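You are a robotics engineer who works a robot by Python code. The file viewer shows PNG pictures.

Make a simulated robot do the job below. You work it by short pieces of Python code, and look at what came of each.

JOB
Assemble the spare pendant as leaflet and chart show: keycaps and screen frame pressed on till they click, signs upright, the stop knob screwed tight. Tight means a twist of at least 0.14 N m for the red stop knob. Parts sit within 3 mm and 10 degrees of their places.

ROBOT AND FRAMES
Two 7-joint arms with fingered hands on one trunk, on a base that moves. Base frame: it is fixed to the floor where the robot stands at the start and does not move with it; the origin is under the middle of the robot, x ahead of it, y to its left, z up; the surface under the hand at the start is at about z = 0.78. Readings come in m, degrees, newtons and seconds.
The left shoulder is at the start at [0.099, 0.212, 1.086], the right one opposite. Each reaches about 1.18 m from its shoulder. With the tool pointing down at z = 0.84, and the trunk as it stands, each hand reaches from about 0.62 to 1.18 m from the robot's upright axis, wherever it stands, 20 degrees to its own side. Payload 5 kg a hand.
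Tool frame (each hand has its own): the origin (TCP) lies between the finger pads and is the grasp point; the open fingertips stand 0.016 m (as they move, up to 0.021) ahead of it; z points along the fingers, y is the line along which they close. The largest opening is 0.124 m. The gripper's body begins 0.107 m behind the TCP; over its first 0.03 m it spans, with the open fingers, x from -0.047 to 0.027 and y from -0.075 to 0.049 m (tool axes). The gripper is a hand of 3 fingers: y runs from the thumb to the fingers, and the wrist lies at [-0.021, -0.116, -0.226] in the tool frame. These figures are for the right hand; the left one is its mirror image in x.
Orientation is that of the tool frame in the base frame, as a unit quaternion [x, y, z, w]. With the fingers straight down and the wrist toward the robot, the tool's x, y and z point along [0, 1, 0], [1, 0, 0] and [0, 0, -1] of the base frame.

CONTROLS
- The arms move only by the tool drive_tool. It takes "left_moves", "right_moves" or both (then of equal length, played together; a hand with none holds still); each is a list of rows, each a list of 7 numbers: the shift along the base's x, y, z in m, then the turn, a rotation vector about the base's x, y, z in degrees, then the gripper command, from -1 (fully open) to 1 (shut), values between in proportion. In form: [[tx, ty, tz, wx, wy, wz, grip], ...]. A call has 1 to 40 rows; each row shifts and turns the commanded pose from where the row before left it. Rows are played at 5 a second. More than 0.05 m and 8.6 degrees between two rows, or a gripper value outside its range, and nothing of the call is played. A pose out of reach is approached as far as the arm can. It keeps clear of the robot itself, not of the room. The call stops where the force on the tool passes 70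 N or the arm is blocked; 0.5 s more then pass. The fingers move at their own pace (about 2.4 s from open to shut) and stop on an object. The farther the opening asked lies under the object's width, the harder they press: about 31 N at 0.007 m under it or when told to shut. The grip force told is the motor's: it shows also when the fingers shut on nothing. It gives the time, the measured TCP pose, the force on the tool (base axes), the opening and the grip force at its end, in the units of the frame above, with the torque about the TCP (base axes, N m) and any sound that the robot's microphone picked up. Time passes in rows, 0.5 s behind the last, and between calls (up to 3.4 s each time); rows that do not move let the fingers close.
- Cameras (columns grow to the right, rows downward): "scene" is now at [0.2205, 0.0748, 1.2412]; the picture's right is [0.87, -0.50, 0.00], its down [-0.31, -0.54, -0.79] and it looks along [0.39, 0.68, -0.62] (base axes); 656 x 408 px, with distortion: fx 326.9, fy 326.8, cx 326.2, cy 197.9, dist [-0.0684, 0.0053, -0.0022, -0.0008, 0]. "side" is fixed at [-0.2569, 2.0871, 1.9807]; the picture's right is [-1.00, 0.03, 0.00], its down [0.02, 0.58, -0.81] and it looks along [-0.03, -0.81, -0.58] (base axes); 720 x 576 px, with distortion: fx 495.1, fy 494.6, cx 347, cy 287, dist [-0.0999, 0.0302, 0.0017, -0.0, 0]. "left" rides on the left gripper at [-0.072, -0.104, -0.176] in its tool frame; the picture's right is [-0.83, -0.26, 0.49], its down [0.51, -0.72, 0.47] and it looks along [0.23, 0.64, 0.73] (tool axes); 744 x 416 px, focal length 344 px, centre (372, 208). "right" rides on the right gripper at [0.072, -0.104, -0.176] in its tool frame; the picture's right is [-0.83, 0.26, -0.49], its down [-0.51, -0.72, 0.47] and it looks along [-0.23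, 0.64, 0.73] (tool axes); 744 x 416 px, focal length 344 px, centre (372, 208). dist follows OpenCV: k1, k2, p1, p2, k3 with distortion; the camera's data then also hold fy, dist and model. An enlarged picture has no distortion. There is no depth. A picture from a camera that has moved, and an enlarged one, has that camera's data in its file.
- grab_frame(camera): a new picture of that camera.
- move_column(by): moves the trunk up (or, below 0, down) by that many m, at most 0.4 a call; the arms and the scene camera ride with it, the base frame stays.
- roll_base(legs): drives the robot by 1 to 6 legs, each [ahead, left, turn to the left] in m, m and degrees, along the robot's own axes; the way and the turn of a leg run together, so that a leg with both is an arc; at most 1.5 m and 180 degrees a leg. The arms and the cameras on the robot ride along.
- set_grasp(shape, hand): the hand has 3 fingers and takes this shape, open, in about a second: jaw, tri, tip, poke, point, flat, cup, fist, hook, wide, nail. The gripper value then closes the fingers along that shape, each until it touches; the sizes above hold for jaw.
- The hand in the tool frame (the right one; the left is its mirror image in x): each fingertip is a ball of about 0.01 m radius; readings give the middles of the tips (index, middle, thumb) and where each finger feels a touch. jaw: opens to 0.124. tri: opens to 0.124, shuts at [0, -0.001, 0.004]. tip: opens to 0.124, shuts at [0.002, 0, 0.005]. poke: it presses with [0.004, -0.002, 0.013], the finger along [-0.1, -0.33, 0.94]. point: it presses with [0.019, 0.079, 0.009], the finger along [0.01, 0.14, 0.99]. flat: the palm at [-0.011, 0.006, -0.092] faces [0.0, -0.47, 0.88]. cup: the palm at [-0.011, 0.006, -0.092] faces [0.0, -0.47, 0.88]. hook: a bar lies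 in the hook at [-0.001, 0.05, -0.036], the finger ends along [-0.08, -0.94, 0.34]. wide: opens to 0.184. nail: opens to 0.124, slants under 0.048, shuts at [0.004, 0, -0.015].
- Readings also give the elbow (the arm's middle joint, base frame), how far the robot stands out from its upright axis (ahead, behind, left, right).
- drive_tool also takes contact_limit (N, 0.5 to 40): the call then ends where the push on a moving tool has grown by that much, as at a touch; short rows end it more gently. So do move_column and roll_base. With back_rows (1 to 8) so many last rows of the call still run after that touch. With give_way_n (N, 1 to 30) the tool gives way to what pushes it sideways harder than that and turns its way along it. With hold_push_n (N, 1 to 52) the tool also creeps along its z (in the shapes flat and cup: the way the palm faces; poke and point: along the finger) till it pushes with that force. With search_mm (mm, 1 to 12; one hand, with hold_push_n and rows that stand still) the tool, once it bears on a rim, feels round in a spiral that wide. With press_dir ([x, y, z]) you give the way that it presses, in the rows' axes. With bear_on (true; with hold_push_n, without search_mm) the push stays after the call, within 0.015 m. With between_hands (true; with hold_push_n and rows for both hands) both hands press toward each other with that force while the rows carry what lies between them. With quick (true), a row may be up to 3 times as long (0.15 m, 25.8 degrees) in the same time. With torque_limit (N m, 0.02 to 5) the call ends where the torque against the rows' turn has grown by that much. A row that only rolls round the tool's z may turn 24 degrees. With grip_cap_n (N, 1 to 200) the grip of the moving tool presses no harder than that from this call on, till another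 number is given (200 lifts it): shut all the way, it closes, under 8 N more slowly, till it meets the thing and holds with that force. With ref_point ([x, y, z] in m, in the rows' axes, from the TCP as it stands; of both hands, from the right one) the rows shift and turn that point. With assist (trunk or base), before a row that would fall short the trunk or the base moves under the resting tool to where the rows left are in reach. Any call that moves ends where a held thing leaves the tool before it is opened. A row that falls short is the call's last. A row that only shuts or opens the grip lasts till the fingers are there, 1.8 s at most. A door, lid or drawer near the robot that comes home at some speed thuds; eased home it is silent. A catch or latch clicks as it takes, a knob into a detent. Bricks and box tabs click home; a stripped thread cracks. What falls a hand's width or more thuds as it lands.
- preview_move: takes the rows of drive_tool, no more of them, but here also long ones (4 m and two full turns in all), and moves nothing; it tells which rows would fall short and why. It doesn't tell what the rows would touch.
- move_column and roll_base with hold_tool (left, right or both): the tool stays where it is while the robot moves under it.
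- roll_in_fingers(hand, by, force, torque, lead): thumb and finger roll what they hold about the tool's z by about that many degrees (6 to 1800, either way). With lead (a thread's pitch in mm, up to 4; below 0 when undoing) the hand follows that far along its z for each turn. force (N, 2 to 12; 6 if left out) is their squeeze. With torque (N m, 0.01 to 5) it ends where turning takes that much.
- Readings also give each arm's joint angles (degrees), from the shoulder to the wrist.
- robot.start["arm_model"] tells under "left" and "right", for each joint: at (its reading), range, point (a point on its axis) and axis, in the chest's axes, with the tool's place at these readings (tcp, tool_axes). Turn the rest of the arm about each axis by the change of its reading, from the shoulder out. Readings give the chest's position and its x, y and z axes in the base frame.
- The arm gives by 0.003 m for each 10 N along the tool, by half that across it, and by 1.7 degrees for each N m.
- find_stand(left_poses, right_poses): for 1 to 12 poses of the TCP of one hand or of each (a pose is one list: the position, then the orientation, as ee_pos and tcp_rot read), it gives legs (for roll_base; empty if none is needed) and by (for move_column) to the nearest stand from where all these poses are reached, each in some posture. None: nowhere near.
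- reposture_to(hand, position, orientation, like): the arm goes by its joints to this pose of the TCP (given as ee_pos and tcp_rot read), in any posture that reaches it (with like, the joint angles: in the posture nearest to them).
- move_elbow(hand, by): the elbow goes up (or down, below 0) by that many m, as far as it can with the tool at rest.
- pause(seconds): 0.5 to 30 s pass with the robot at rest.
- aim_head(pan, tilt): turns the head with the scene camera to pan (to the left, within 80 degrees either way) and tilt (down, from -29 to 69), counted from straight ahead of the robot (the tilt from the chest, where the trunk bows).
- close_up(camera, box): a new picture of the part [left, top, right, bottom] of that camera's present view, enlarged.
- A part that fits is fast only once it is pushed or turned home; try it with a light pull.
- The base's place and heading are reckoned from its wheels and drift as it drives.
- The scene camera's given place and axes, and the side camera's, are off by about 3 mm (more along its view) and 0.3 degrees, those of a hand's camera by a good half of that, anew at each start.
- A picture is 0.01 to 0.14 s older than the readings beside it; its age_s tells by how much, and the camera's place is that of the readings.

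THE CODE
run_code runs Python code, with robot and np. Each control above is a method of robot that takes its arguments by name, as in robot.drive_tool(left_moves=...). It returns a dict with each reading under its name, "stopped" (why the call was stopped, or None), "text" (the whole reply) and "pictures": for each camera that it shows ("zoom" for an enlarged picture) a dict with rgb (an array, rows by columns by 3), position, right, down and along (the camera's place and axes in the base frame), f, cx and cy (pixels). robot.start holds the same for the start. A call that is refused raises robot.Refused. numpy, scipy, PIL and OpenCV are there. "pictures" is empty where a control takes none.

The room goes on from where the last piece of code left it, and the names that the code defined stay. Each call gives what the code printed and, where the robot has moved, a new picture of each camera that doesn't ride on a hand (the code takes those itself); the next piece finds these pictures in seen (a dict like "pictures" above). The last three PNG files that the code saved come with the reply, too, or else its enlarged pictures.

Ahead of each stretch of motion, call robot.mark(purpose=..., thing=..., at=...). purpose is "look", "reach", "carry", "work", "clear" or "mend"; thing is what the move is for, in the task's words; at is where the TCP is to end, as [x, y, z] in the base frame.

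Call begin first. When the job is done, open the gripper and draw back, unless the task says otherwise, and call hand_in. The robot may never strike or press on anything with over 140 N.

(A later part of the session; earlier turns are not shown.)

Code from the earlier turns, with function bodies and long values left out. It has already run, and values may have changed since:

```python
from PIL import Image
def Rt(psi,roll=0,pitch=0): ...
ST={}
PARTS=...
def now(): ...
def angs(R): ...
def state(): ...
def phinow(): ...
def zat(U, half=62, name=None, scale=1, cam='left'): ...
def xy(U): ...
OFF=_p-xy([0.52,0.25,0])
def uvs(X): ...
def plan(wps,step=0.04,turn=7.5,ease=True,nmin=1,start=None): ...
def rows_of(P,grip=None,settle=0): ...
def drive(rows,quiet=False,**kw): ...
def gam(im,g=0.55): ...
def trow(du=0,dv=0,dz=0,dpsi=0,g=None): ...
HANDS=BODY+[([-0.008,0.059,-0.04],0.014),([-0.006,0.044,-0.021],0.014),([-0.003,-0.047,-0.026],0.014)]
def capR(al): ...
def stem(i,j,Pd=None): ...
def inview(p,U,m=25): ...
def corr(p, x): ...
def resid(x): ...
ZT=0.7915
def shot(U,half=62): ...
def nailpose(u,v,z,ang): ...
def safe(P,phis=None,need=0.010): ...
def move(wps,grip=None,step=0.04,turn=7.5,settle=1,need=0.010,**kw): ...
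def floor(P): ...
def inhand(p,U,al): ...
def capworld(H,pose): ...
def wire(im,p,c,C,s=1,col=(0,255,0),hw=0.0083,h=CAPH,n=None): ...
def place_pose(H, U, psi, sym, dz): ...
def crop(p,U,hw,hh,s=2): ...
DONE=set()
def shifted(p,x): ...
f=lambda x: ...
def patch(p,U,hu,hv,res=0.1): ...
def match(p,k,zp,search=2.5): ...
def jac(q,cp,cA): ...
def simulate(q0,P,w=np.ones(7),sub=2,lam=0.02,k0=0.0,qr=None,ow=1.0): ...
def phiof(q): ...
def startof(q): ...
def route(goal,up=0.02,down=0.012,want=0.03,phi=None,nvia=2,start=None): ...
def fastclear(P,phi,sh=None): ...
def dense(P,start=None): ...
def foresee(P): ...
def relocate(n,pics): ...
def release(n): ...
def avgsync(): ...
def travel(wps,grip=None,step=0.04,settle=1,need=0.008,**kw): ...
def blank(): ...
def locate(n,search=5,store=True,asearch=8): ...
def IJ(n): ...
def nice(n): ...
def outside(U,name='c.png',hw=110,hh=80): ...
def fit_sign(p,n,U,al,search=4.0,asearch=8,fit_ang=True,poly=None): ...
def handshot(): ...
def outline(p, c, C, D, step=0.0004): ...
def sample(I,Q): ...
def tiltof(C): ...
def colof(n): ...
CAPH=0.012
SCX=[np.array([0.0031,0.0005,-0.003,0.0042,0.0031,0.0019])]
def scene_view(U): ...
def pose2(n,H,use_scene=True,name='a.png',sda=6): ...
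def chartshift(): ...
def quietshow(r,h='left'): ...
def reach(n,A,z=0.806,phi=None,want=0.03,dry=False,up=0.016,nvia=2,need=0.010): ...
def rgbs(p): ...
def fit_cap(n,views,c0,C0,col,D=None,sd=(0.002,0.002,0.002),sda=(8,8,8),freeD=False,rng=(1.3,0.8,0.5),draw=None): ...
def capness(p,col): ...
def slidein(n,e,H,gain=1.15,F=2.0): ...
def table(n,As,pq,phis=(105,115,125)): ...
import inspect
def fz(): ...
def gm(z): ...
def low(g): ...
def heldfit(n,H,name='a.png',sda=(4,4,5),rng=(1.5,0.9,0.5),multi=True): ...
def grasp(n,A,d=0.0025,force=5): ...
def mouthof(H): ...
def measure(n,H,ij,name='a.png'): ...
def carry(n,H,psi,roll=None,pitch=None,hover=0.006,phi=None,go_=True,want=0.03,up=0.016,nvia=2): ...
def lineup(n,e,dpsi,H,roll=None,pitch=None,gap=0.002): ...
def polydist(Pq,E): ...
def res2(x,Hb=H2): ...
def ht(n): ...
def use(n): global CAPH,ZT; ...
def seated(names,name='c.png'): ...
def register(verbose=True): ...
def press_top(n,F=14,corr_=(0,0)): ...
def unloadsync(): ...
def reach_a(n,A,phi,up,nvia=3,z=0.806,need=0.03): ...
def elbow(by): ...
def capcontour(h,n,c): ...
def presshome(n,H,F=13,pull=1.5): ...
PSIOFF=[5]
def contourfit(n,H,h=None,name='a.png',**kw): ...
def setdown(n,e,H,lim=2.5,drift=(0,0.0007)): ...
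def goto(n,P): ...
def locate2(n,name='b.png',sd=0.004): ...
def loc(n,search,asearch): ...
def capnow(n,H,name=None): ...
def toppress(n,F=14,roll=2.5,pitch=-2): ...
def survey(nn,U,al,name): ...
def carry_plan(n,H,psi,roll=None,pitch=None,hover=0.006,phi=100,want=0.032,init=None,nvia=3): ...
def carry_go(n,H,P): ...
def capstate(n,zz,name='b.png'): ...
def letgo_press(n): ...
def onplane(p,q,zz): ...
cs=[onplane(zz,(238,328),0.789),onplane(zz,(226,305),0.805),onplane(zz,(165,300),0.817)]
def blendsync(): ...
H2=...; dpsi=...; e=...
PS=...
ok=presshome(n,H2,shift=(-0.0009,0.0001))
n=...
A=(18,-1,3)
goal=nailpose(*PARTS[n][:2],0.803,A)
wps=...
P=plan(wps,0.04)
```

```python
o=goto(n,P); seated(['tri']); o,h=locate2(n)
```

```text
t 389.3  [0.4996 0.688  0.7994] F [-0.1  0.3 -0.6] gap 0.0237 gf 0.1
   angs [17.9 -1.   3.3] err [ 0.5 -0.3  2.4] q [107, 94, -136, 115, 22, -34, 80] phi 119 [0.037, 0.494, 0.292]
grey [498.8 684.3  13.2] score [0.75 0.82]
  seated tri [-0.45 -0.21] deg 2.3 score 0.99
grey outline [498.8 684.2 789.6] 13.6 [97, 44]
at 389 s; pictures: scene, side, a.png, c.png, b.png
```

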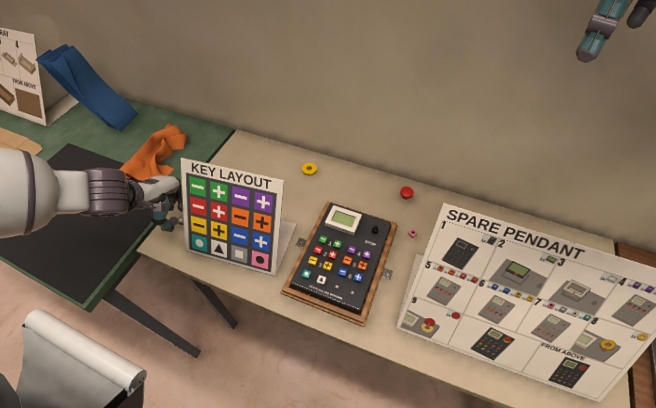

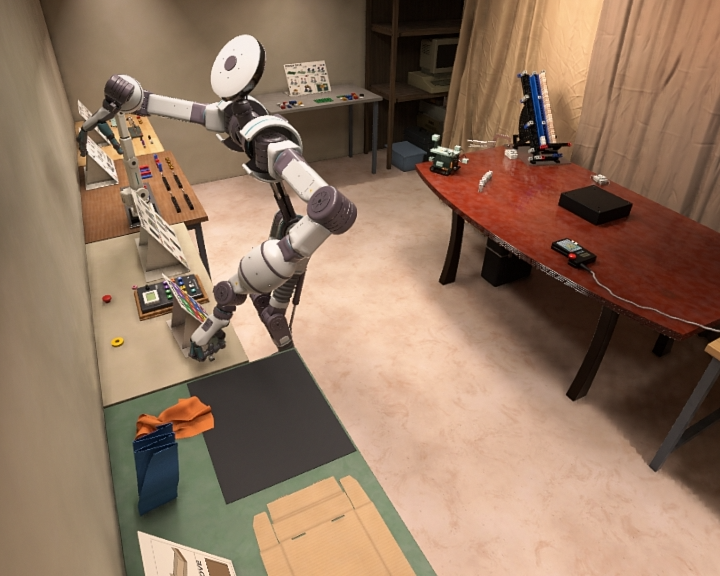

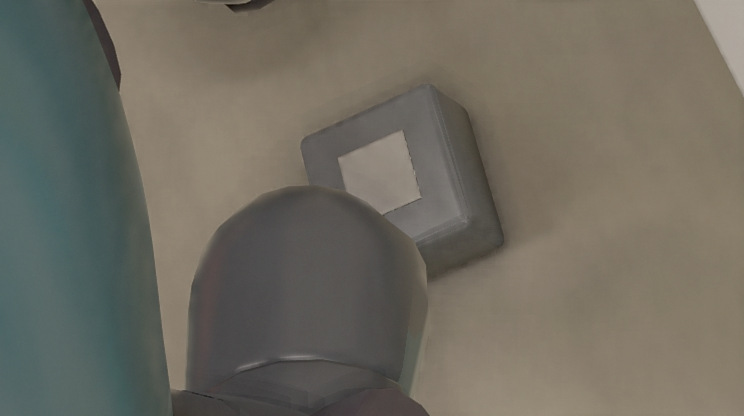

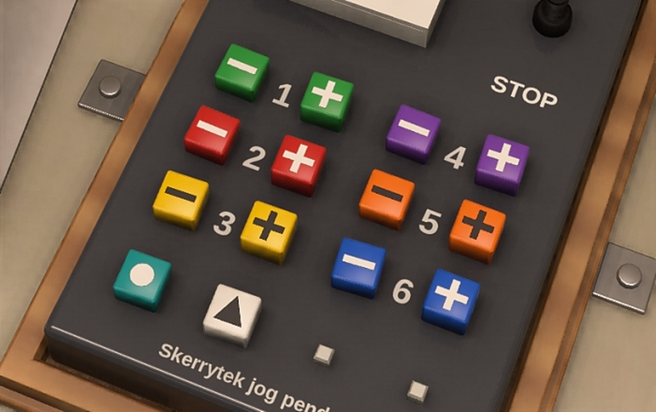

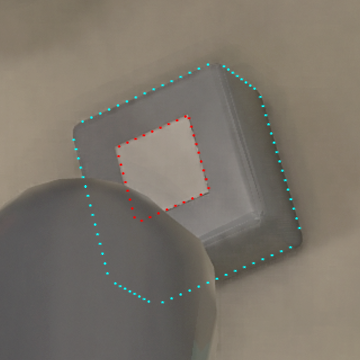

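```python
H=grasp(n,A,0.0025); print(np.round(angs(capR(0)@H[1].T),1),ST['left_touch'],phinow())
P1=carry_plan(n,H,-90,roll=0,pitch=4,phi=105,init=[(0.44,0.69,0.89,-6,0,3),(0.42,0.544,0.94,-38,0,4),(0.45,0.36,0.887,-68,1,4)])
P2=carry_plan(n,H,-90,roll=0,pitch=4,phi=105,init=[(0.58,0.70,0.86,-12,-3,3),(0.68,0.55,0.89,-40,0,4),(0.66,0.37,0.89,-60,0,4),(0.55,0.25,0.875,-76,0,4)])
```

```text
grey [498.8 684.3  13.2] score [0.75 0.82]
t 390.2  [0.4978 0.685  0.7822] F [0.2 0.2 0.1] gap 0.0237 gf 0.0
grey [499.4 683.   13.2] score [0.94 1.  ]
  off mm [ 2.1  1.6 -0.4] tool [0.8 2.5 0.2]
t 391.7  [0.498  0.6852 0.7824] F [ 0.  -0.1  0.4] gap 0.0081 gf 6.0
  held [-2.6 -3.  -7.8] [np.float64(12.7), np.float64(1.0)] [101, 43] z samples [780.8 782.2 781.1 782.4]
[ 5.7 -0.1  2.4] [[0.0002, 0.0071, -0.0058], None, [-0.001, -0.0109, -0.0061]] 122.2783015138579
[[0.422, 0.682, 0.892, -4.877, -0.192, 3.0], [0.409, 0.544, 0.932, -36.458, -0.069, 4.0], [0.449, 0.359, 0.885, -66.652, 0.888, 4.0]] [  0.4763   0.2317   0.8303 -84.0291   0.       4.    ]
rows 21 phi now 122 sim [120 113 116 117 115 112 109 105 101  96  96] clear mm [33 40 40 37 35 30 38 46 54 61 62 58 53 46 49 58 65 71 80 66 58] min 30 q end [  78   59 -101  127   65  -40  -14]
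every row is in reach
left fingertips at the last pose, as now bent (base frame): [[0.346, 0.389, 0.842], [0.355, 0.41, 
[[0.581, 0.685, 0.853, -9.269, -3.103, 3.0], [0.665, 0.546, 0.884, -38.614, -0.224, 4.0], [0.653, 0.366, 0.886, -60.44, -0.338, 4.0], [0.545, 0.258, 0.871, -76.375, -0.088, 4.0]] [  0.4763   0.2317   0.8303 -84.0291   0.       4.    ]
rows 24 phi now 122 sim [120 115 113 112 111 110 110 109 109 109 108 108] clear mm [33 34 35 36 40 36 32 38 46 53 54 51 47 42 37 33 32 33 34 44 60 68 67 59] min 30 q end [  96   55 -123  127   63  -30   -5]
every row is in reach
left fingertips at the last pose, as now bent (base frame): [[0.346, 0.389, 0.842], [0.355, 0.41,
at 392 s; pictures: scene, side, a.png
```

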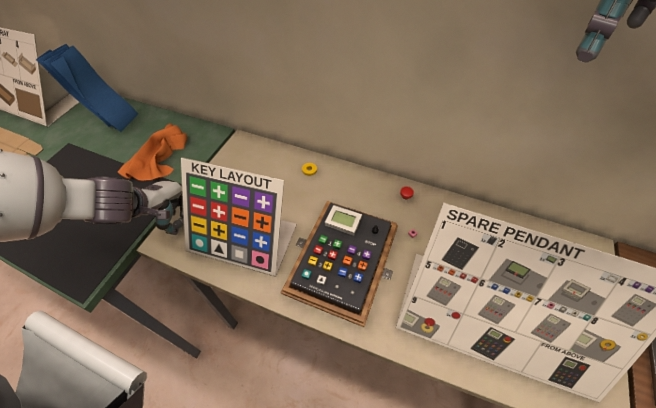

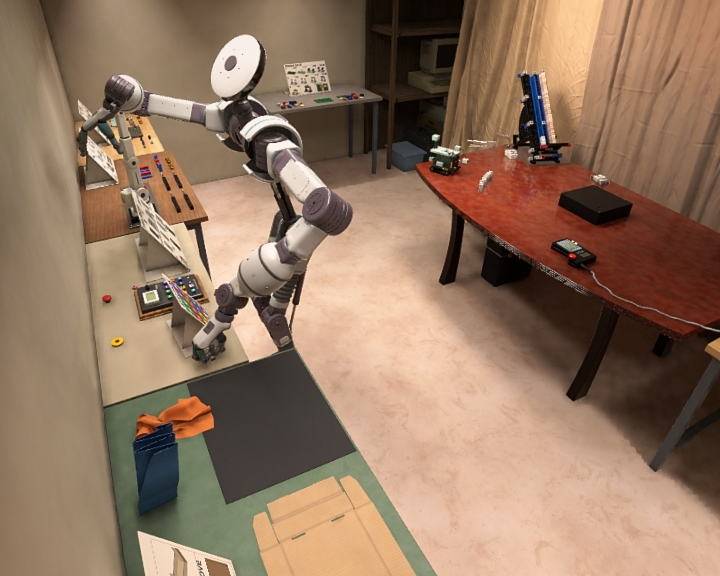

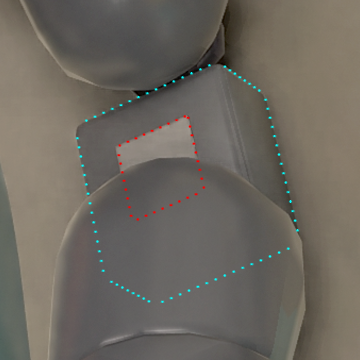

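```python
e,dpsi,H2=carry_go(n,H,P2); print(ST['left_touch'])
```

```text
t 397.3  [0.4763 0.234  0.8275] F [ 0.3  0.4 -0.2] gap 0.008 gf 4.8
   angs [-84.2   0.2   4.2] err [ 0.1  2.3 -2.8] q [91, 55, -118, 126, 63, -32, -8] phi 105 [0.061, 0.072, 0.309]
cap [473.  235.  835.1 -89.4] tilt 2.2 in hand [-2.6 -3.1 -7.8] [105, 43] marks 10 | mouth to stem mm [  1.15   0.61 -13.07] turn -0.4 level at [-1.4  2.8]
[[0.0, 0.0066, -0.0048], None, [0.0002, -0.0101, -0.0045]]
at 397 s; pictures: scene, side, a.png
```

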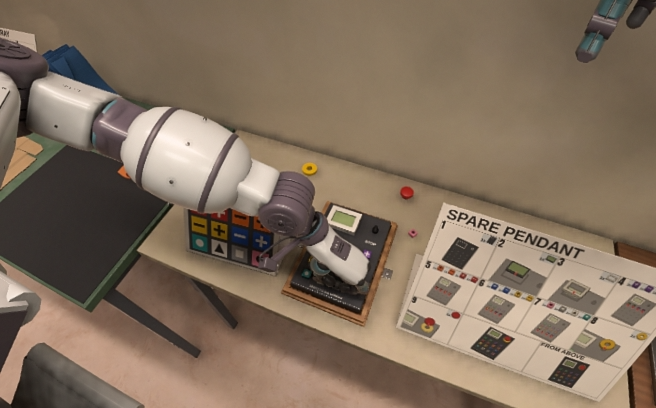

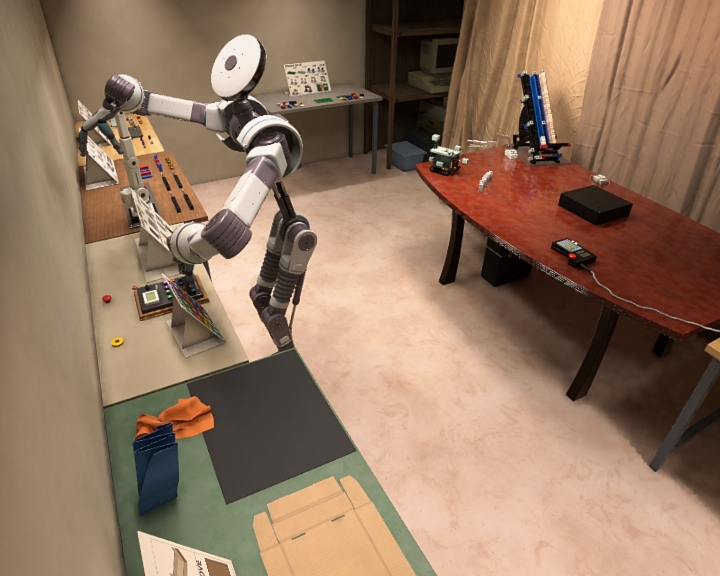

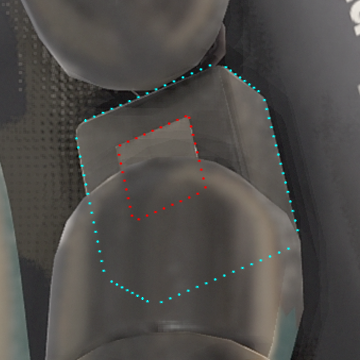

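```python
robot.mark(purpose='work',thing=nice(n),at=[float(x) for x in xy(state()[:3]+[0.001,0,-0.007])])
e,dpsi,H2=setdown(n,e,H2,lim=2.5,drift=(0.0002,0.0002))
```

```text
t 399.8 stopped in row 10 (left hand): the force on the tool changed [0.4771 0.2331 0.8227] F [-0.4  0.8  0.5] gap 0.0083 gf 5.2
cap [473.8 235.1 828.2 -89.4] tilt 0.5 in hand [-2.3 -3.3 -7.8] [104, 41] marks 10 | mouth to stem mm [ 0.21  0.64 -7.34] turn -0.4 level at [0.1 3.8]
at 400 s; pictures: scene, side, a.png
```

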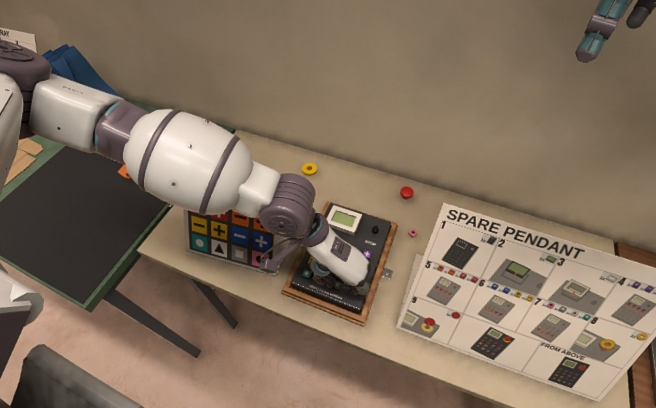

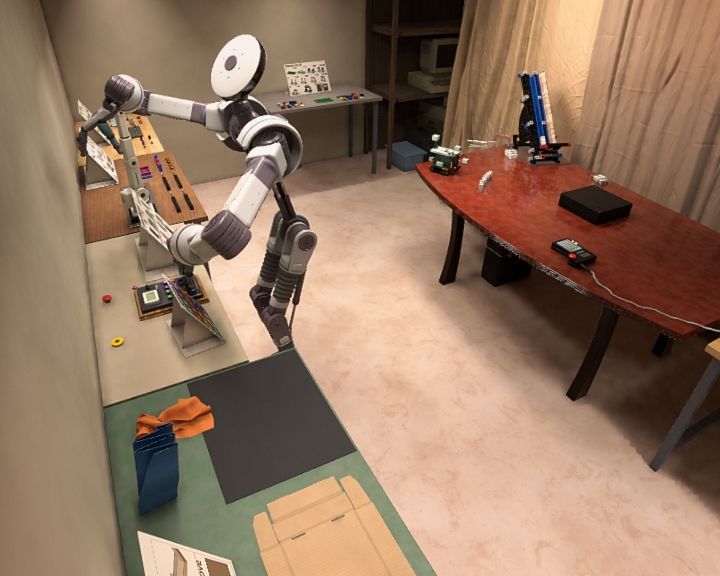

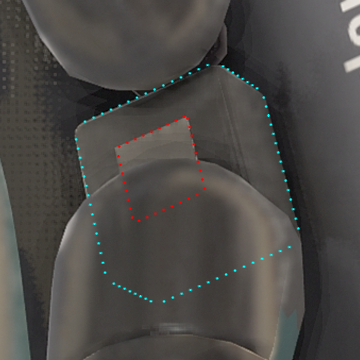

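```python
ok=presshome(n,H2,shift=(0,0.0003)); print(ok)
if ok is True:
    release(nice(n))
    n='pink'; use(n); print(PARTS[n])
    zp=shifted(zat([0.6915,0.1118,0.785],half=14,cam='scene'),SCX[0]); o=fit_sign(zp,n,np.array([0.6915,0.1118,ZT]),-33,search=6,fit_ang=False)
    c,C,Dx,cnt=fit_cap(n,[zp],xy([o[0],o[1],ZT]),capR(-33),colof(n),sd=(.002,.002,1e-5),sda=(.01,.01,12),draw='a.png',rng=(3,2,1.3,0.8,0.5)); dd=uvs(C[:,1]+OFF); al=np.degrees(np.arctan2(dd[1],dd[0])); print(np.round(uvs(c),4),al)
    PARTS[n]=(uvs(c)[0],uvs(c)[1],al,90)
    table(n,[(al+5-90,r_,p_) for r_ in(-4,0,5) for p_ in(0,4)],[-85],phis=(90,100,110))
```

```text
t 401.2  [0.4768 0.2333 0.8202] F [ 0.5  1.2 12.3] gap 0.0081 gf 7.9 heard: snap
  centre of push (tool x,y mm) [ 0.9 -3.2] touch [[0.0002, 0.0065, -0.0064], None, [0.0006, -0.012, -0.0065]]
t 402.1  [0.4781 0.2345 0.8209] F [-0.2 -1.9 -0.2] gap 0.0077 gf 5.4 heard: pop
  f 12.3 -> -0.2 after 5.7 mm; next 0.8 mm
  pull [0.56, -1.84, -0.16]
POPPED
False
at 402 s; pictures: scene, side
```

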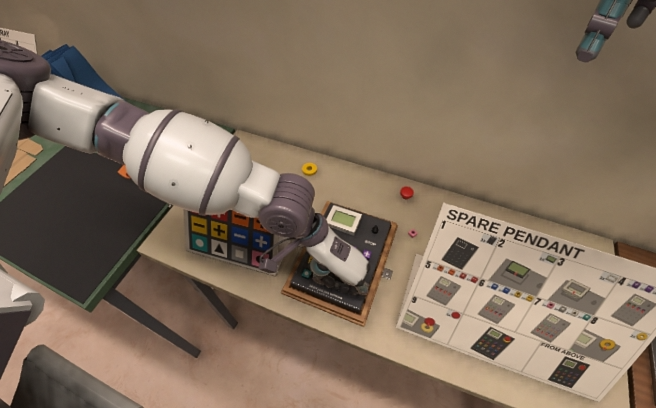

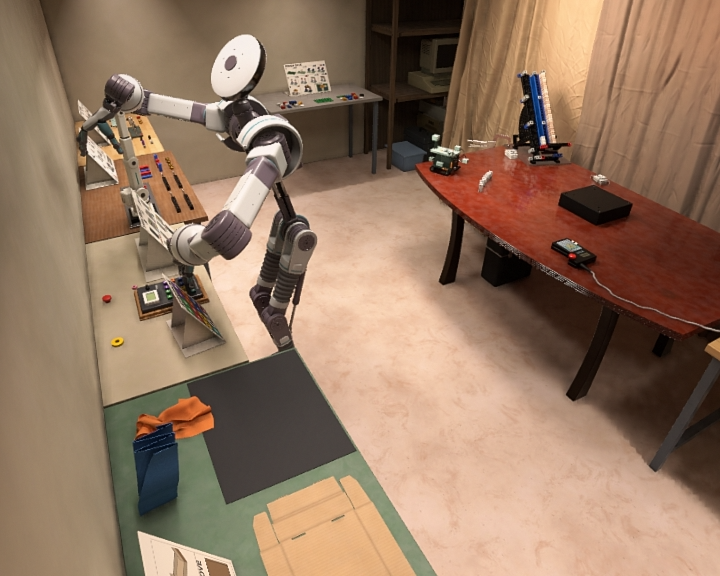

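```python
e,dpsi,H2=measure(n,H2,IJ(n),'b.png')
robot.mark(purpose='mend',thing=nice(n),at=[float(x) for x in xy(state()[:3])])
avgsync(); up=e[2]+CAPH+0.0015
drive([trow(dz=up*0.6),trow(0,0,up*0.4),trow()],quiet=True)
e,dpsi,H2=measure(n,H2,IJ(n))
if np.hypot(e[0],e[1])<0.0017: e,dpsi,H2=setdown(n,e,H2,lim=2.5,drift=(0.0001,0.0002))
```

```text
cap [474.5 236.2 828.1 -88. ] tilt 0.3 in hand [-2.9 -3.2 -7.8] [103, 43] marks 10 | mouth to stem mm [ 0.29 -0.08 -6.43] turn -1.8 level at [0.2 4.5]
t 403.0  [0.4779 0.2354 0.8255] F [0.2 0.5 0.4] gap 0.0075 gf 5.2
cap [474.9 236.4 834.5 -87.9] tilt 0.9 in hand [-3.  -3.4 -7.7] [103, 40] marks 9 | mouth to stem mm [  0.05  -0.59 -11.78] turn -1.8 level at [1.  4.7]
t 405.0 stopped in row 8 (left hand): the force on the tool changed  [0.4764 0.2335 0.822 ] F [ 0.1 -0.2 -0.2] gap 0.0076 gf 5.5
cap [474.3 235.8 829.8 -89. ] tilt 0.7 in hand [-2.8 -3.8 -7.7] [102, 40] marks 10 | mouth to stem mm [ 0.8   0.48 -7.61] turn -0.7 level at [0.3 4.9]
at 405 s; pictures: scene, side, b.png, a.png
```

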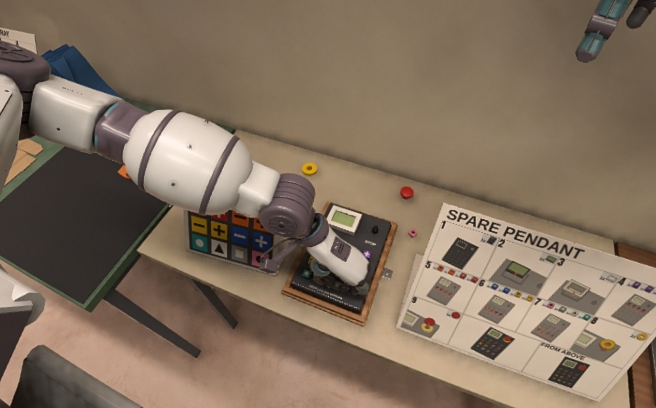

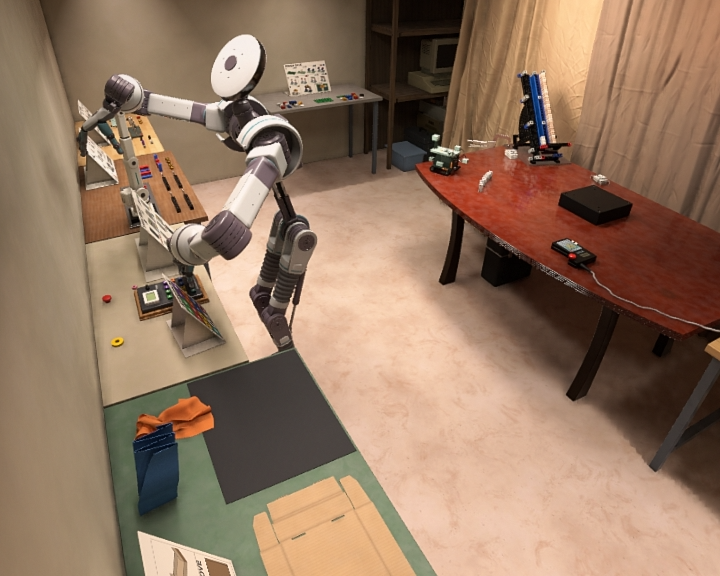

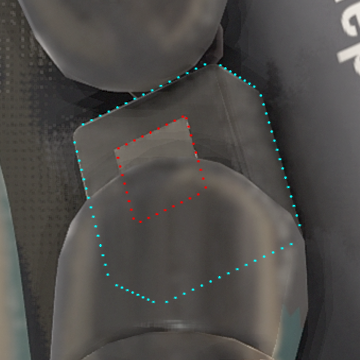

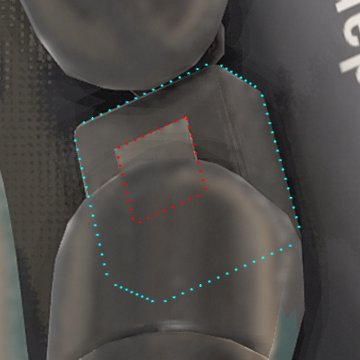

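```python
def presshome(n,H,F=13,pull=1.2,shift=(0,0)):
    robot.mark(purpose='work',thing=nice(n),at=[float(x) for x in xy(state()[:3]+[0,0,-0.002])])
    r=drive([trow(shift[0],shift[1])]+[trow()]*5,hold_push_n=F,press_dir=[0,0,-1],grip_cap_n=8,quiet=True); snap='snap' in r['text'] or 'click' in r['text']
    tq=np.array(r['left_wrist_torque']); R=now()[1]; cp=(R.T@np.array([-tq[1],tq[0],0])/max(r['left_mean force'][2],1))[:2]*1000
    print('  centre of push (tool x,y mm)',np.round(cp,1),'touch',r['left_touch'],r['left_mean force'])
    if not snap:
        print('NO SNAP'); measure(n,H,IJ(n)); return False
    f=float(np.clip(r['left_mean force'][2],F-3,F+1)); up=0.00030*f
    r=drive([trow(dz=up*0.6),trow(dz=up*0.4),trow(),trow()],grip_cap_n=5,quiet=True); f1=r['left_mean force'][2]; t1=r['text']
    up2=float(np.clip((f1+pull)*0.00038,0,0.003)); print('  f %.1f -> %.1f after %.1f mm; next %.1f mm'%(f,f1,up*1000,up2*1000))
    if up2>0.0003 and 'pop' not in t1:
        r=drive([trow(dz=up2),trow(),trow()],quiet=True); t1+=r['text']
    print('  pull',r['left_mean force'])
    if 'pop' in t1: print('POPPED'); return False
    DONE.add(IJ(n)); return True
ok=presshome(n,H2,shift=(0.0002,0.0)); print(ok)
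```

```text
t 406.5  [0.477  0.2337 0.8201] F [ 0.1  2.6 11.7] gap 0.0089 gf 7.3 heard: snap
  centre of push (tool x,y mm) [ 1.3 -2.2] touch [[-0.0003, 0.0064, -0.0063], None, [0.0012, -0.0112, -0.0062]] [-0.95, 2.43, 11.72]
t 407.4  [0.4771 0.2338 0.8206] F [-0.4  1.4  2.8] gap 0.0083 gf 4.7
  f 11.7 -> 2.8 after 3.5 mm; next 1.5 mm
t 408.1  [0.4774 0.2334 0.8208] F [-0.7  0.6  0. ] gap 0.008 gf 4.8
  pull [-0.91, 0.25, 0.01]
True
at 408 s; pictures: scene, side
```

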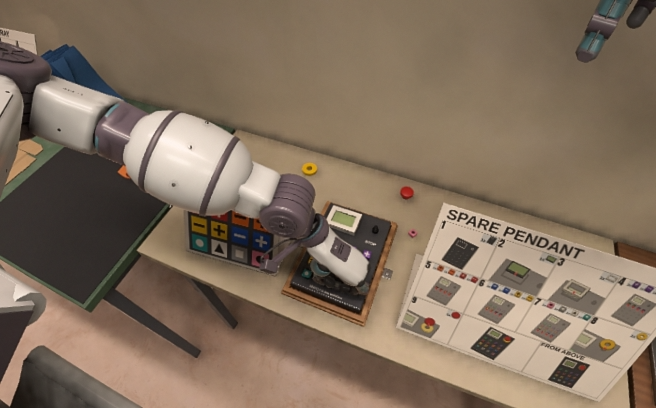

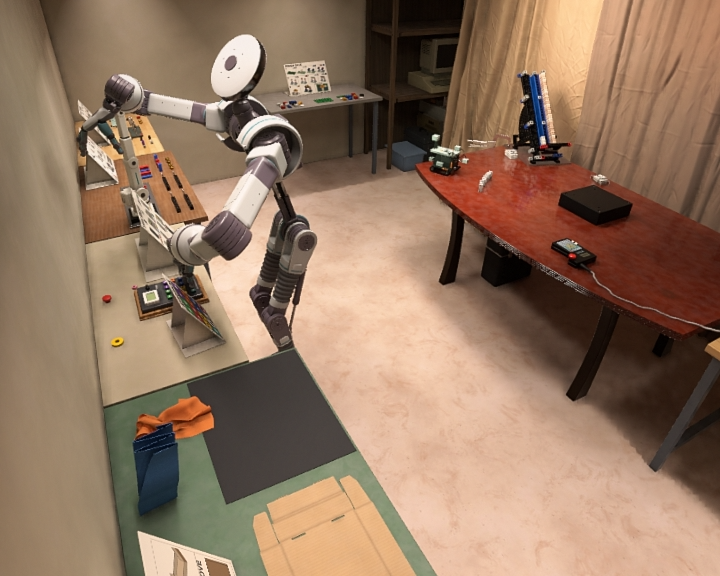

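```python
r=drive([trow(dz=0.0008),trow(),trow(),trow()],quiet=True); print(r['left_mean force'],r['left_wrist_torque'])
e,dpsi,H3=measure(n,H2,IJ(n))
```

```text
t 409.0  [0.4774 0.2334 0.8208] F [-0.8  0.3  0.2] gap 0.008 gf 5.3
[-0.84, -0.06, 0.16] [0.02, 0.02, 0.0]
cap [473.6 234.  827.9 -87.7] tilt 0.8 in hand [-2.5 -3.6 -7.7] [103, 40] marks 10 | mouth to stem mm [ 0.3   0.36 -6.08] turn -2.1 level at [0.6 4.9]
at 409 s; pictures: scene, side, a.png
```

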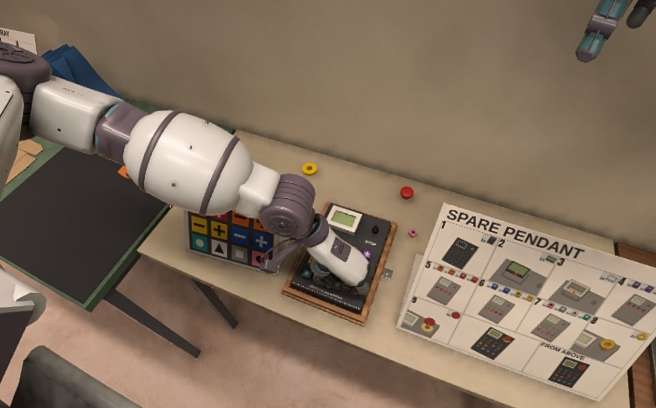

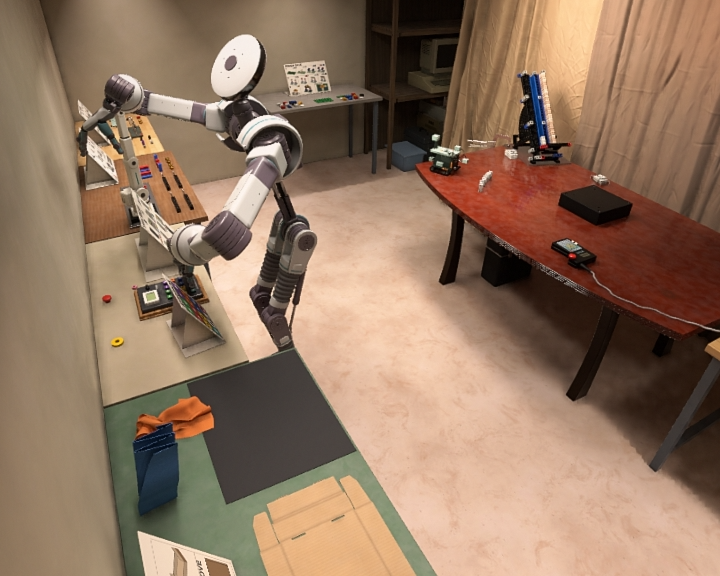

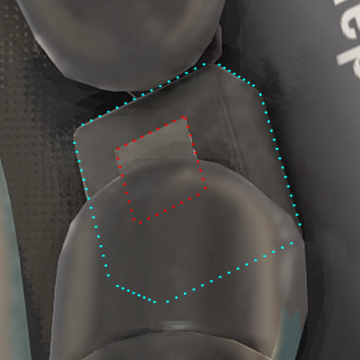

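```python
release(nice(n))
n='pink'; use(n); print(PARTS[n])
zp=shifted(zat([0.6915,0.1118,0.785],half=14,cam='scene'),SCX[0]); o=fit_sign(zp,n,np.array([0.6915,0.1118,ZT]),-33,search=6,fit_ang=False)
c,C,Dx,cnt=fit_cap(n,[zp],xy([o[0],o[1],ZT]),capR(-33),colof(n),sd=(.002,.002,1e-5),sda=(.01,.01,12),draw='a.png',rng=(3,2,1.3,0.8,0.5)); dd=uvs(C[:,1]+OFF); al=np.degrees(np.arctan2(dd[1],dd[0])); print(np.round(uvs(c),4),al)
PARTS[n]=(uvs(c)[0],uvs(c)[1],al,90)
table(n,[(al+5-90,r_,p_) for r_ in(-4,0,5) for p_ in(0,4)],[-85],phis=(90,100,110))
A=(al+5-90,2,3); w=nailpose(*PARTS[n][:2],0.787,A); R=Rt(*A); C_=np.array([uvs(xy(w[:3])+R@np.array(c)) for c,_ in HANDS]); Rr=np.array([r_ for _,r_ in HANDS])
for c in cs+[np.array([0.81,0.157,0.80])]: print(np.round(c,3),np.round((np.linalg.norm(C_-c,axis=1)-Rr).min()*1000))
print(np.round(C_[-1],3),np.round(C_[9],3))
```

```text
(np.float64(0.6914635642823194), np.float64(0.11182407006967553), np.float64(-33.0), 90)
[0.6928 0.1123 0.7896] -33.004587136786306
pink [-118.0, -4.0, 0.0] [30, 32, 33] place {-85: [38, 38]}
pink [-118.0, -4.0, 4.0] [35, 36, 38] place {-85: [35, 35]}
pink [-118.0, 0.0, 0.0] [34, 44, 46] place {-85: [38, 38]}
pink [-118.0, 0.0, 4.0] [40, 45, 45] place {-85: [35, 35]}
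pink [-118.0, 5.0, 0.0] [25, 47, 47] place {-85: [39, 39]}
pink [-118.0, 5.0, 4.0] [31, 45, 45] place {-85: [36, 36]}
[0.699 0.154 0.789] 11.0
[0.693 0.158 0.805] 8.0
[0.681 0.172 0.817] 25.0
[0.81  0.157 0.8  ] 84.0
[0.713 0.151 0.81 ] [0.716 0.153 0.847]
at 410 s; pictures: scene, side, a.png
```

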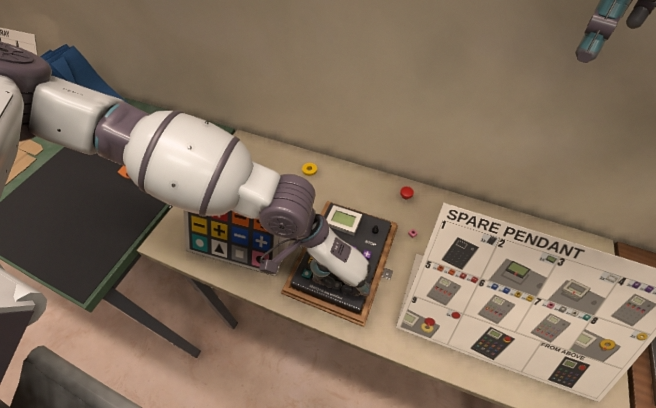

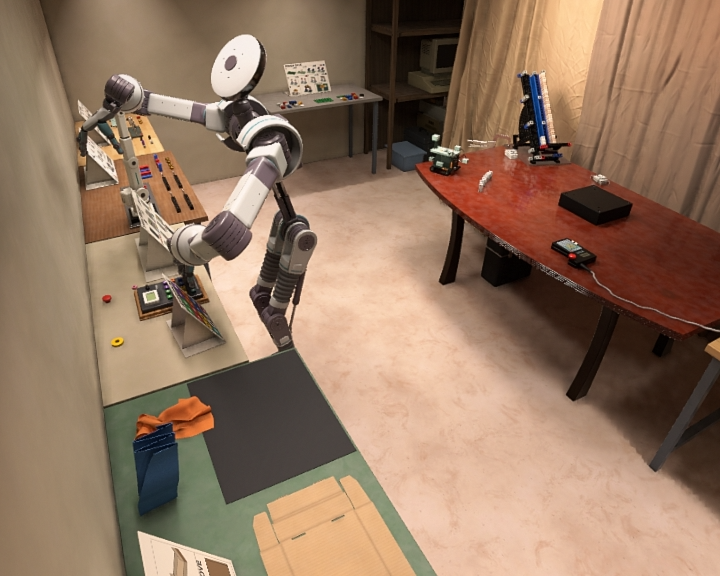

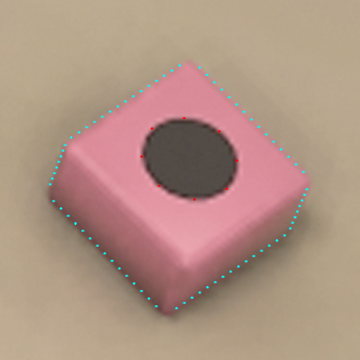

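```python
A=(-122,-2,3.5); w=nailpose(*PARTS[n][:2],0.787,A); R=Rt(*A); C_=np.array([uvs(xy(w[:3])+R@np.array(c)) for c,_ in HANDS])
print([np.round((np.linalg.norm(C_-c,axis=1)-Rr).min()*1000) for c in cs])
P,k=reach_a(n,A,100,0.016,nvia=2); c,_=foresee(P); assert c>0.02
for w in P[-6:]:
    C_=np.array([uvs(xy(w[:3])+Rt(*w[3:])@np.array(c)) for c,_ in HANDS]); print(np.round(w,3),[np.round((np.linalg.norm(C_-c,axis=1)-Rr).min()*1000) for c in cs+[np.array([0.642,0.2,0.837])]])
o=goto(n,P); seated(['grey']); o,h=locate2(n)
p=robot.grab_frame(camera='left')['pictures']['left']; Image.fromarray(gam(p['rgb'],0.7)).save('a.png')
```

```text
[np.float64(14.0), np.float64(12.0), np.float64(29.0)]
[[0.555, 0.21, 0.874, -95.39, -0.766, 4.018], [0.651, 0.149, 0.875, -110.338, -1.653, 3.759]] [64. 63. 49. 41. 34. 39. 57. 49. 37. 37.] 10 [64. 63. 49. 41. 34. 39. 57. 49. 37. 37.]
rows 10 phi now 105 sim [104 105 104 101  99] clear mm [64 63 49 41 34 39 57 48 36 37] min 34 q end [  89   24 -106   79  117  -57  -81]
[   0.605    0.182    0.875 -102.617   -1.254    3.892] [np.float64(133.0), np.float64(118.0), np.float64(101.0), np.float64(64.0)]
[   0.636    0.161    0.875 -107.429   -1.524    3.812] [np.float64(121.0), np.float64(104.0), np.float64(85.0), np.float64(53.0)]
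[   0.664    0.138    0.87  -113.477   -1.761    3.693] [np.float64(101.0), np.float64(83.0), np.float64(68.0), np.float64(62.0)]
[   0.686    0.118    0.847 -119.323   -1.93     3.562] [np.float64(73.0), np.float64(58.0), np.float64(51.0), np.float64(72.0)]
[   0.695    0.109    0.813 -122.      -2.       3.5  ] [np.float64(42.0), np.float64(31.0), np.float64(35.0), np.float64(77.0)]
[   0.695    0.109    0.8   -122.      -2.       3.5  ] [np.float64(30.0), np.float64(21.0), np.float64(30.0), np.float64(77.0)]
t 413.1  [0.696  0.1106 0.8017] F [ 0.   0.2 -0.2] gap 0.0239 gf 0.1
   angs [-121.9   -2.1    3.4] err [1.3 1.5 1.7] q [89, 24, -105, 78, 116, -57, -81] phi 99 [0.08, 0.051, 0.031]
pink [692.1 111.9 -33. ] score [0.66 0.62]
  seated grey [-0.07 -0.2 ] deg 1.7 score 0.8
pink outline [691.9 112.  789.6] -32.5 [105, 15]
at 413 s; pictures: scene, side, c.png, b.png, a.png
```

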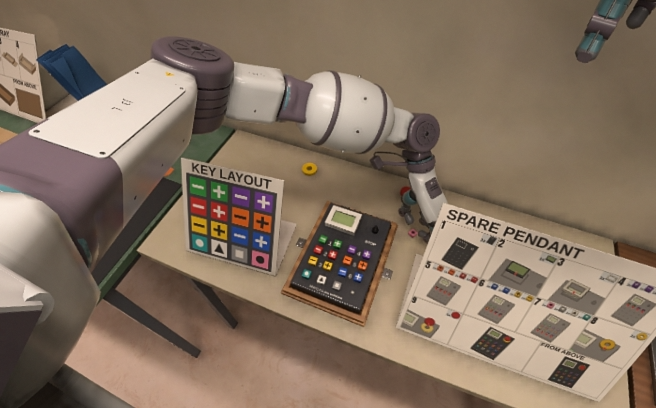

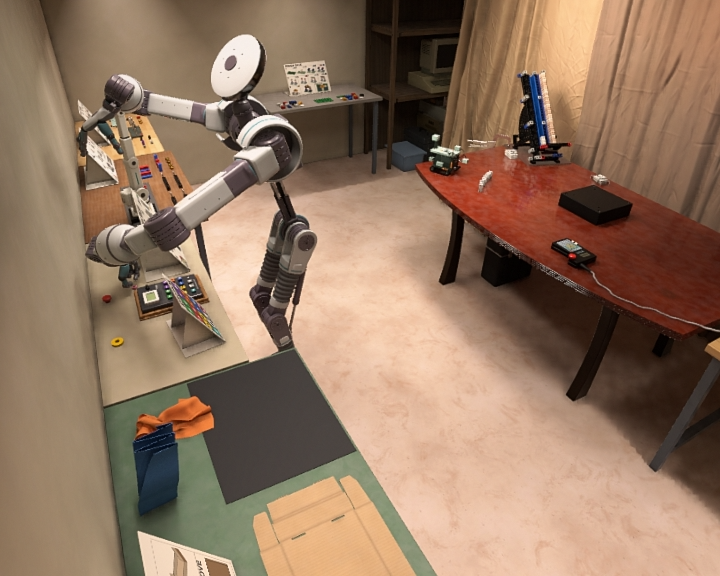

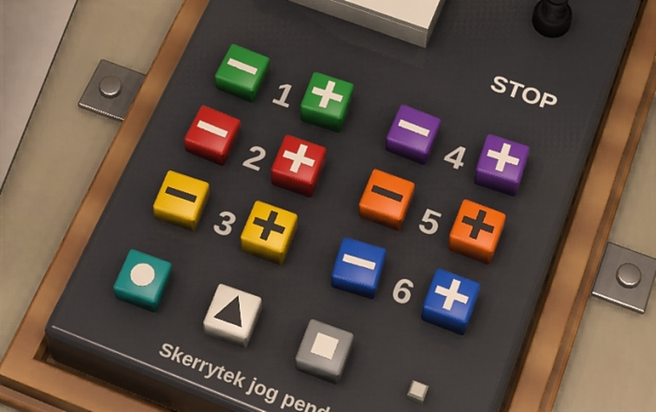

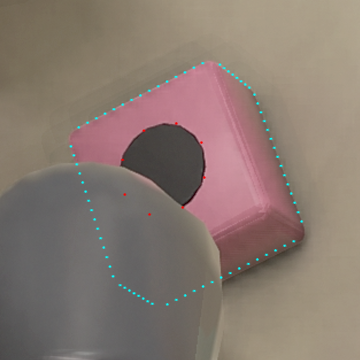

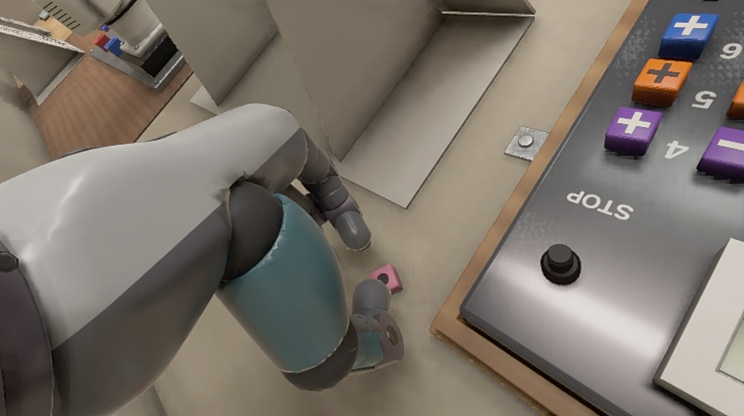

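```python
d0,k0_=register(True); sv=shot([0.642,0.200,0.827],62); sv['d']=d0; STUDV=[sv]; Image.fromarray(gam(sv['rgb'],0.55)).save('b.png')
PSIOFF[0]=1.5
H=grasp(n,A,0.0027); PSIOFF[0]=5; print(np.round(angs(capR(0)@H[1].T),1),ST['left_touch'],phinow())
P=carry_plan(n,H,-90,roll=-1,pitch=4,phi=98,init=[(0.686,0.118,0.85,-119,-2,3.5),(0.62,0.16,0.875,-104,-1,4),(0.53,0.2,0.87,-90,-1,4)])
for w in P[:7]:
    C_=np.array([uvs(xy(w[:3])+Rt(*w[3:])@np.array(c)) for c,_ in HANDS]); print(np.round(w,3),[int((np.linalg.norm(C_-c,axis=1)-Rr).min()*1000) for c in cs+[np.array([0.642,0.2,0.837])]])
```

```text
marks ['4', '5', '6', 'S', 'P', ('c', 'purple+'), ('c', 'orange+'), ('c', 'blue+')] shift mm [0.6  0.16 0.81] sd [0.2  0.06 0.24] res [ 0.03 -0.07 -0.23 -0.03 -0.53  0.    0.17  0.12  0.02  0.13  0.17 -0.05  0.1  -0.14 -0.01 -0.04]
pink [692.1 111.9 -33. ] score [0.66 0.62]
pink outline [691.9 112.  789.6] -32.5 [105, 15]
t 414.0  [0.6941 0.1123 0.7824] F [-0.1 -0.2 -0.5] gap 0.0239 gf 0.0
pink [692.  113.7 -32.5] score [1. 1.]
pink outline [691.9 113.7 789.6] -32.4 [109, 24]
  off mm [ 0.4 -1.7 -1. ] tool [1.3 1.3 0.9]
t 415.5  [0.6942 0.1123 0.7823] F [-0.2  0.2  0.3] gap 0.011 gf 5.7
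  held [-2.  -1.3 -7.7] [np.float64(-35.7), np.float64(1.3)] [74, 12] z samples [781.3 782.4 781.2 782.3]
[-85.4  -0.6   4.2] [[0.001, 0.0076, -0.006], None, [0.0032, -0.0085, -0.0062]] 98.48183318963474
[[0.688, 0.115, 0.851, -116.175, -1.986, 3.5], [0.626, 0.166, 0.867, -104.515, -1.258, 4.0], [0.531, 0.199, 0.866, -91.483, -1.14, 4.0]] [  0.4756   0.1976   0.8305 -85.2107  -1.       4.    ]
rows 11 phi now 98 sim [ 99  99 102 105 105 105] clear mm [39 43 56 55 39 32 34 33 38 41 38] min 32 q end [  93   51 -119  126   63  -32   -4]
every row is in reach
left fingertips at the last pose, as now bent (base frame): [[0.361, 0.354, 0.841], [0.369, 0.377,
[   0.694    0.112    0.799 -121.092   -1.906    3.851] [28, 18, 27, 74]
[   0.692    0.113    0.832 -119.027   -1.953    3.646] [59, 45, 43, 73]
[   0.679    0.123    0.858 -113.509   -1.873    3.583] [84, 67, 57, 66]
[   0.655    0.145    0.864 -109.073   -1.516    3.84 ] [100, 82, 65, 48]
[   0.628    0.165    0.867 -104.762   -1.263    3.999] [116, 99, 83, 45]
[   0.598    0.18     0.867 -100.17    -1.209    4.   ] [130, 115, 98, 60]
[  0.566   0.193   0.866 -95.888  -1.181   4.   ] [147, 132, 117, 79]
at 416 s; pictures: scene, side, b.png, a.png
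```

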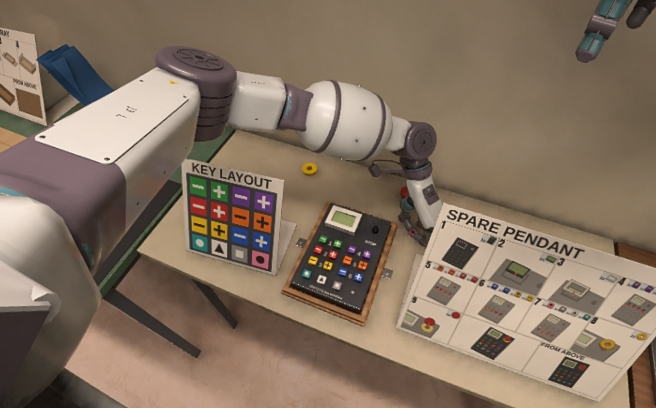

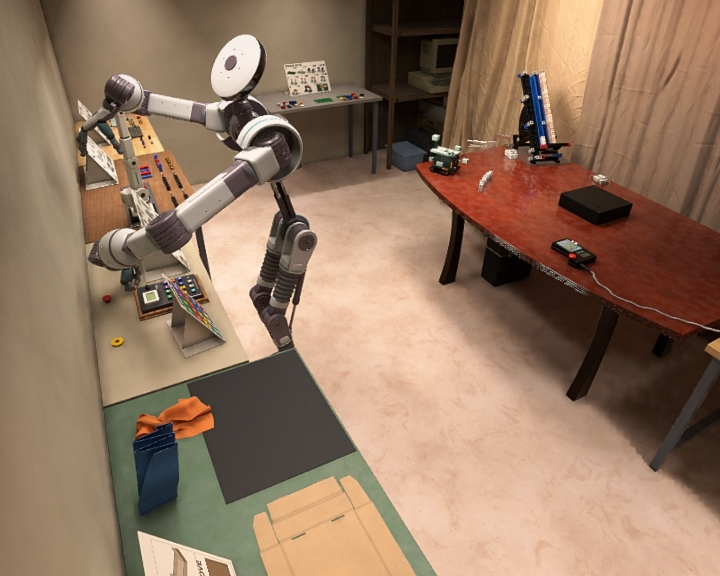

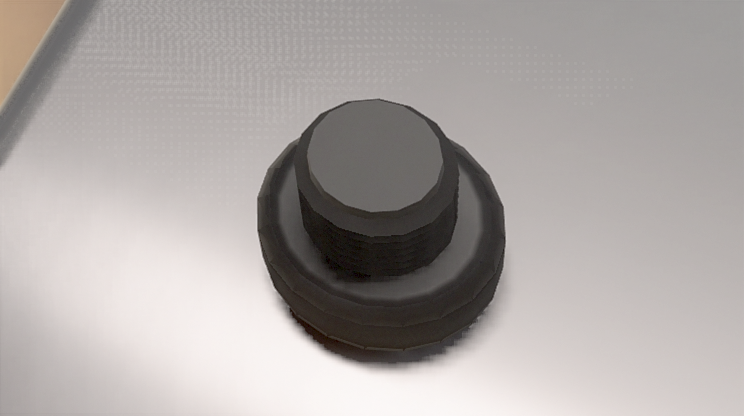

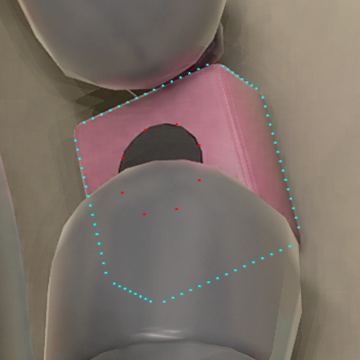

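```python
e,dpsi,H2=carry_go(n,H,P); print(ST['left_touch'])
```

```text
t 418.5  [0.476  0.1957 0.8295] F [ 0.  -0.1  0. ] gap 0.0098 gf 5.1
   angs [-85.3  -1.2   3.7] err [ 0.5 -1.9 -1. ] q [93, 50, -118, 125, 62, -32, -3] phi 105 [0.077, 0.036, 0.302]
cap [472.5 196.3 836.5   0.1] tilt 4.3 in hand [-2.3 -2.1 -7.6] [97, 11] marks 8 | mouth to stem mm [  1.39   4.61 -14.89] turn 0.2 level at [-0.9  7.9]
[[0.0006, 0.0065, -0.0056], None, [0.0021, -0.0102, -0.0054]]
at 418 s; pictures: scene, side, a.png
```

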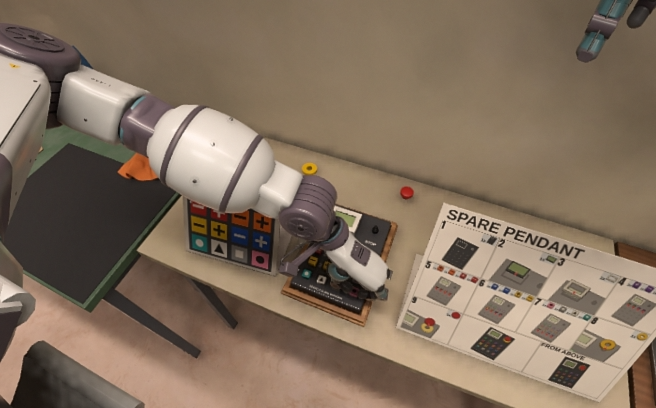

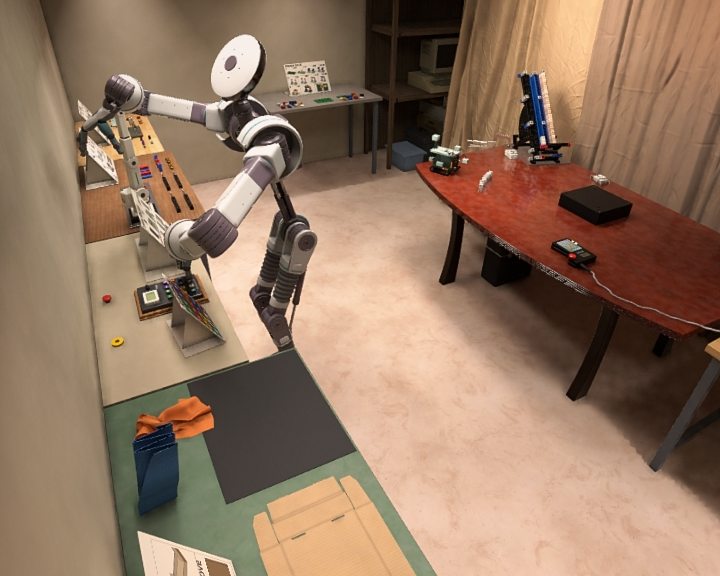

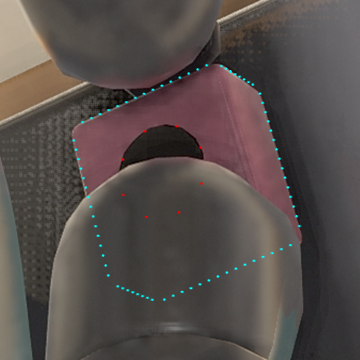

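```python
e,dpsi,H2=lineup(n,e*[0.9,0.9,1],dpsi,H2,pitch=6.5,gap=0.002)
if np.hypot(e[0],e[1])<0.0017: e,dpsi,H2=setdown(n,e,H2,lim=2.5,drift=(0.0001,0.0002))
```

```text
t 419.3  [0.4758 0.1991 0.8255] F [ 0.1  0.5 -0.3] gap 0.0098 gf 5.2
cap [475.1 199.1 833.9  -0. ] tilt 2.1 in hand [-2.3 -2.1 -7.6] [98, 12] marks 9 | mouth to stem mm [  0.75   0.14 -11.4 ] turn 0.2 level at [-1.2  8.4]
t 421.4 stopped in row 8 (left hand): the force on the tool changed  [0.4774 0.1991 0.8218] F [-0.4  0.1  1.2] gap 0.0097 gf 5.6
cap [474.1 200.  827.9  -0.1] tilt 2.6 in hand [-2.5 -1.8 -7.6] [88, 12] marks 9 | mouth to stem mm [ 0.07  0.78 -6.85] turn 0.4 level at [0.8 8.4]
at 421 s; pictures: scene, side, a.png
```

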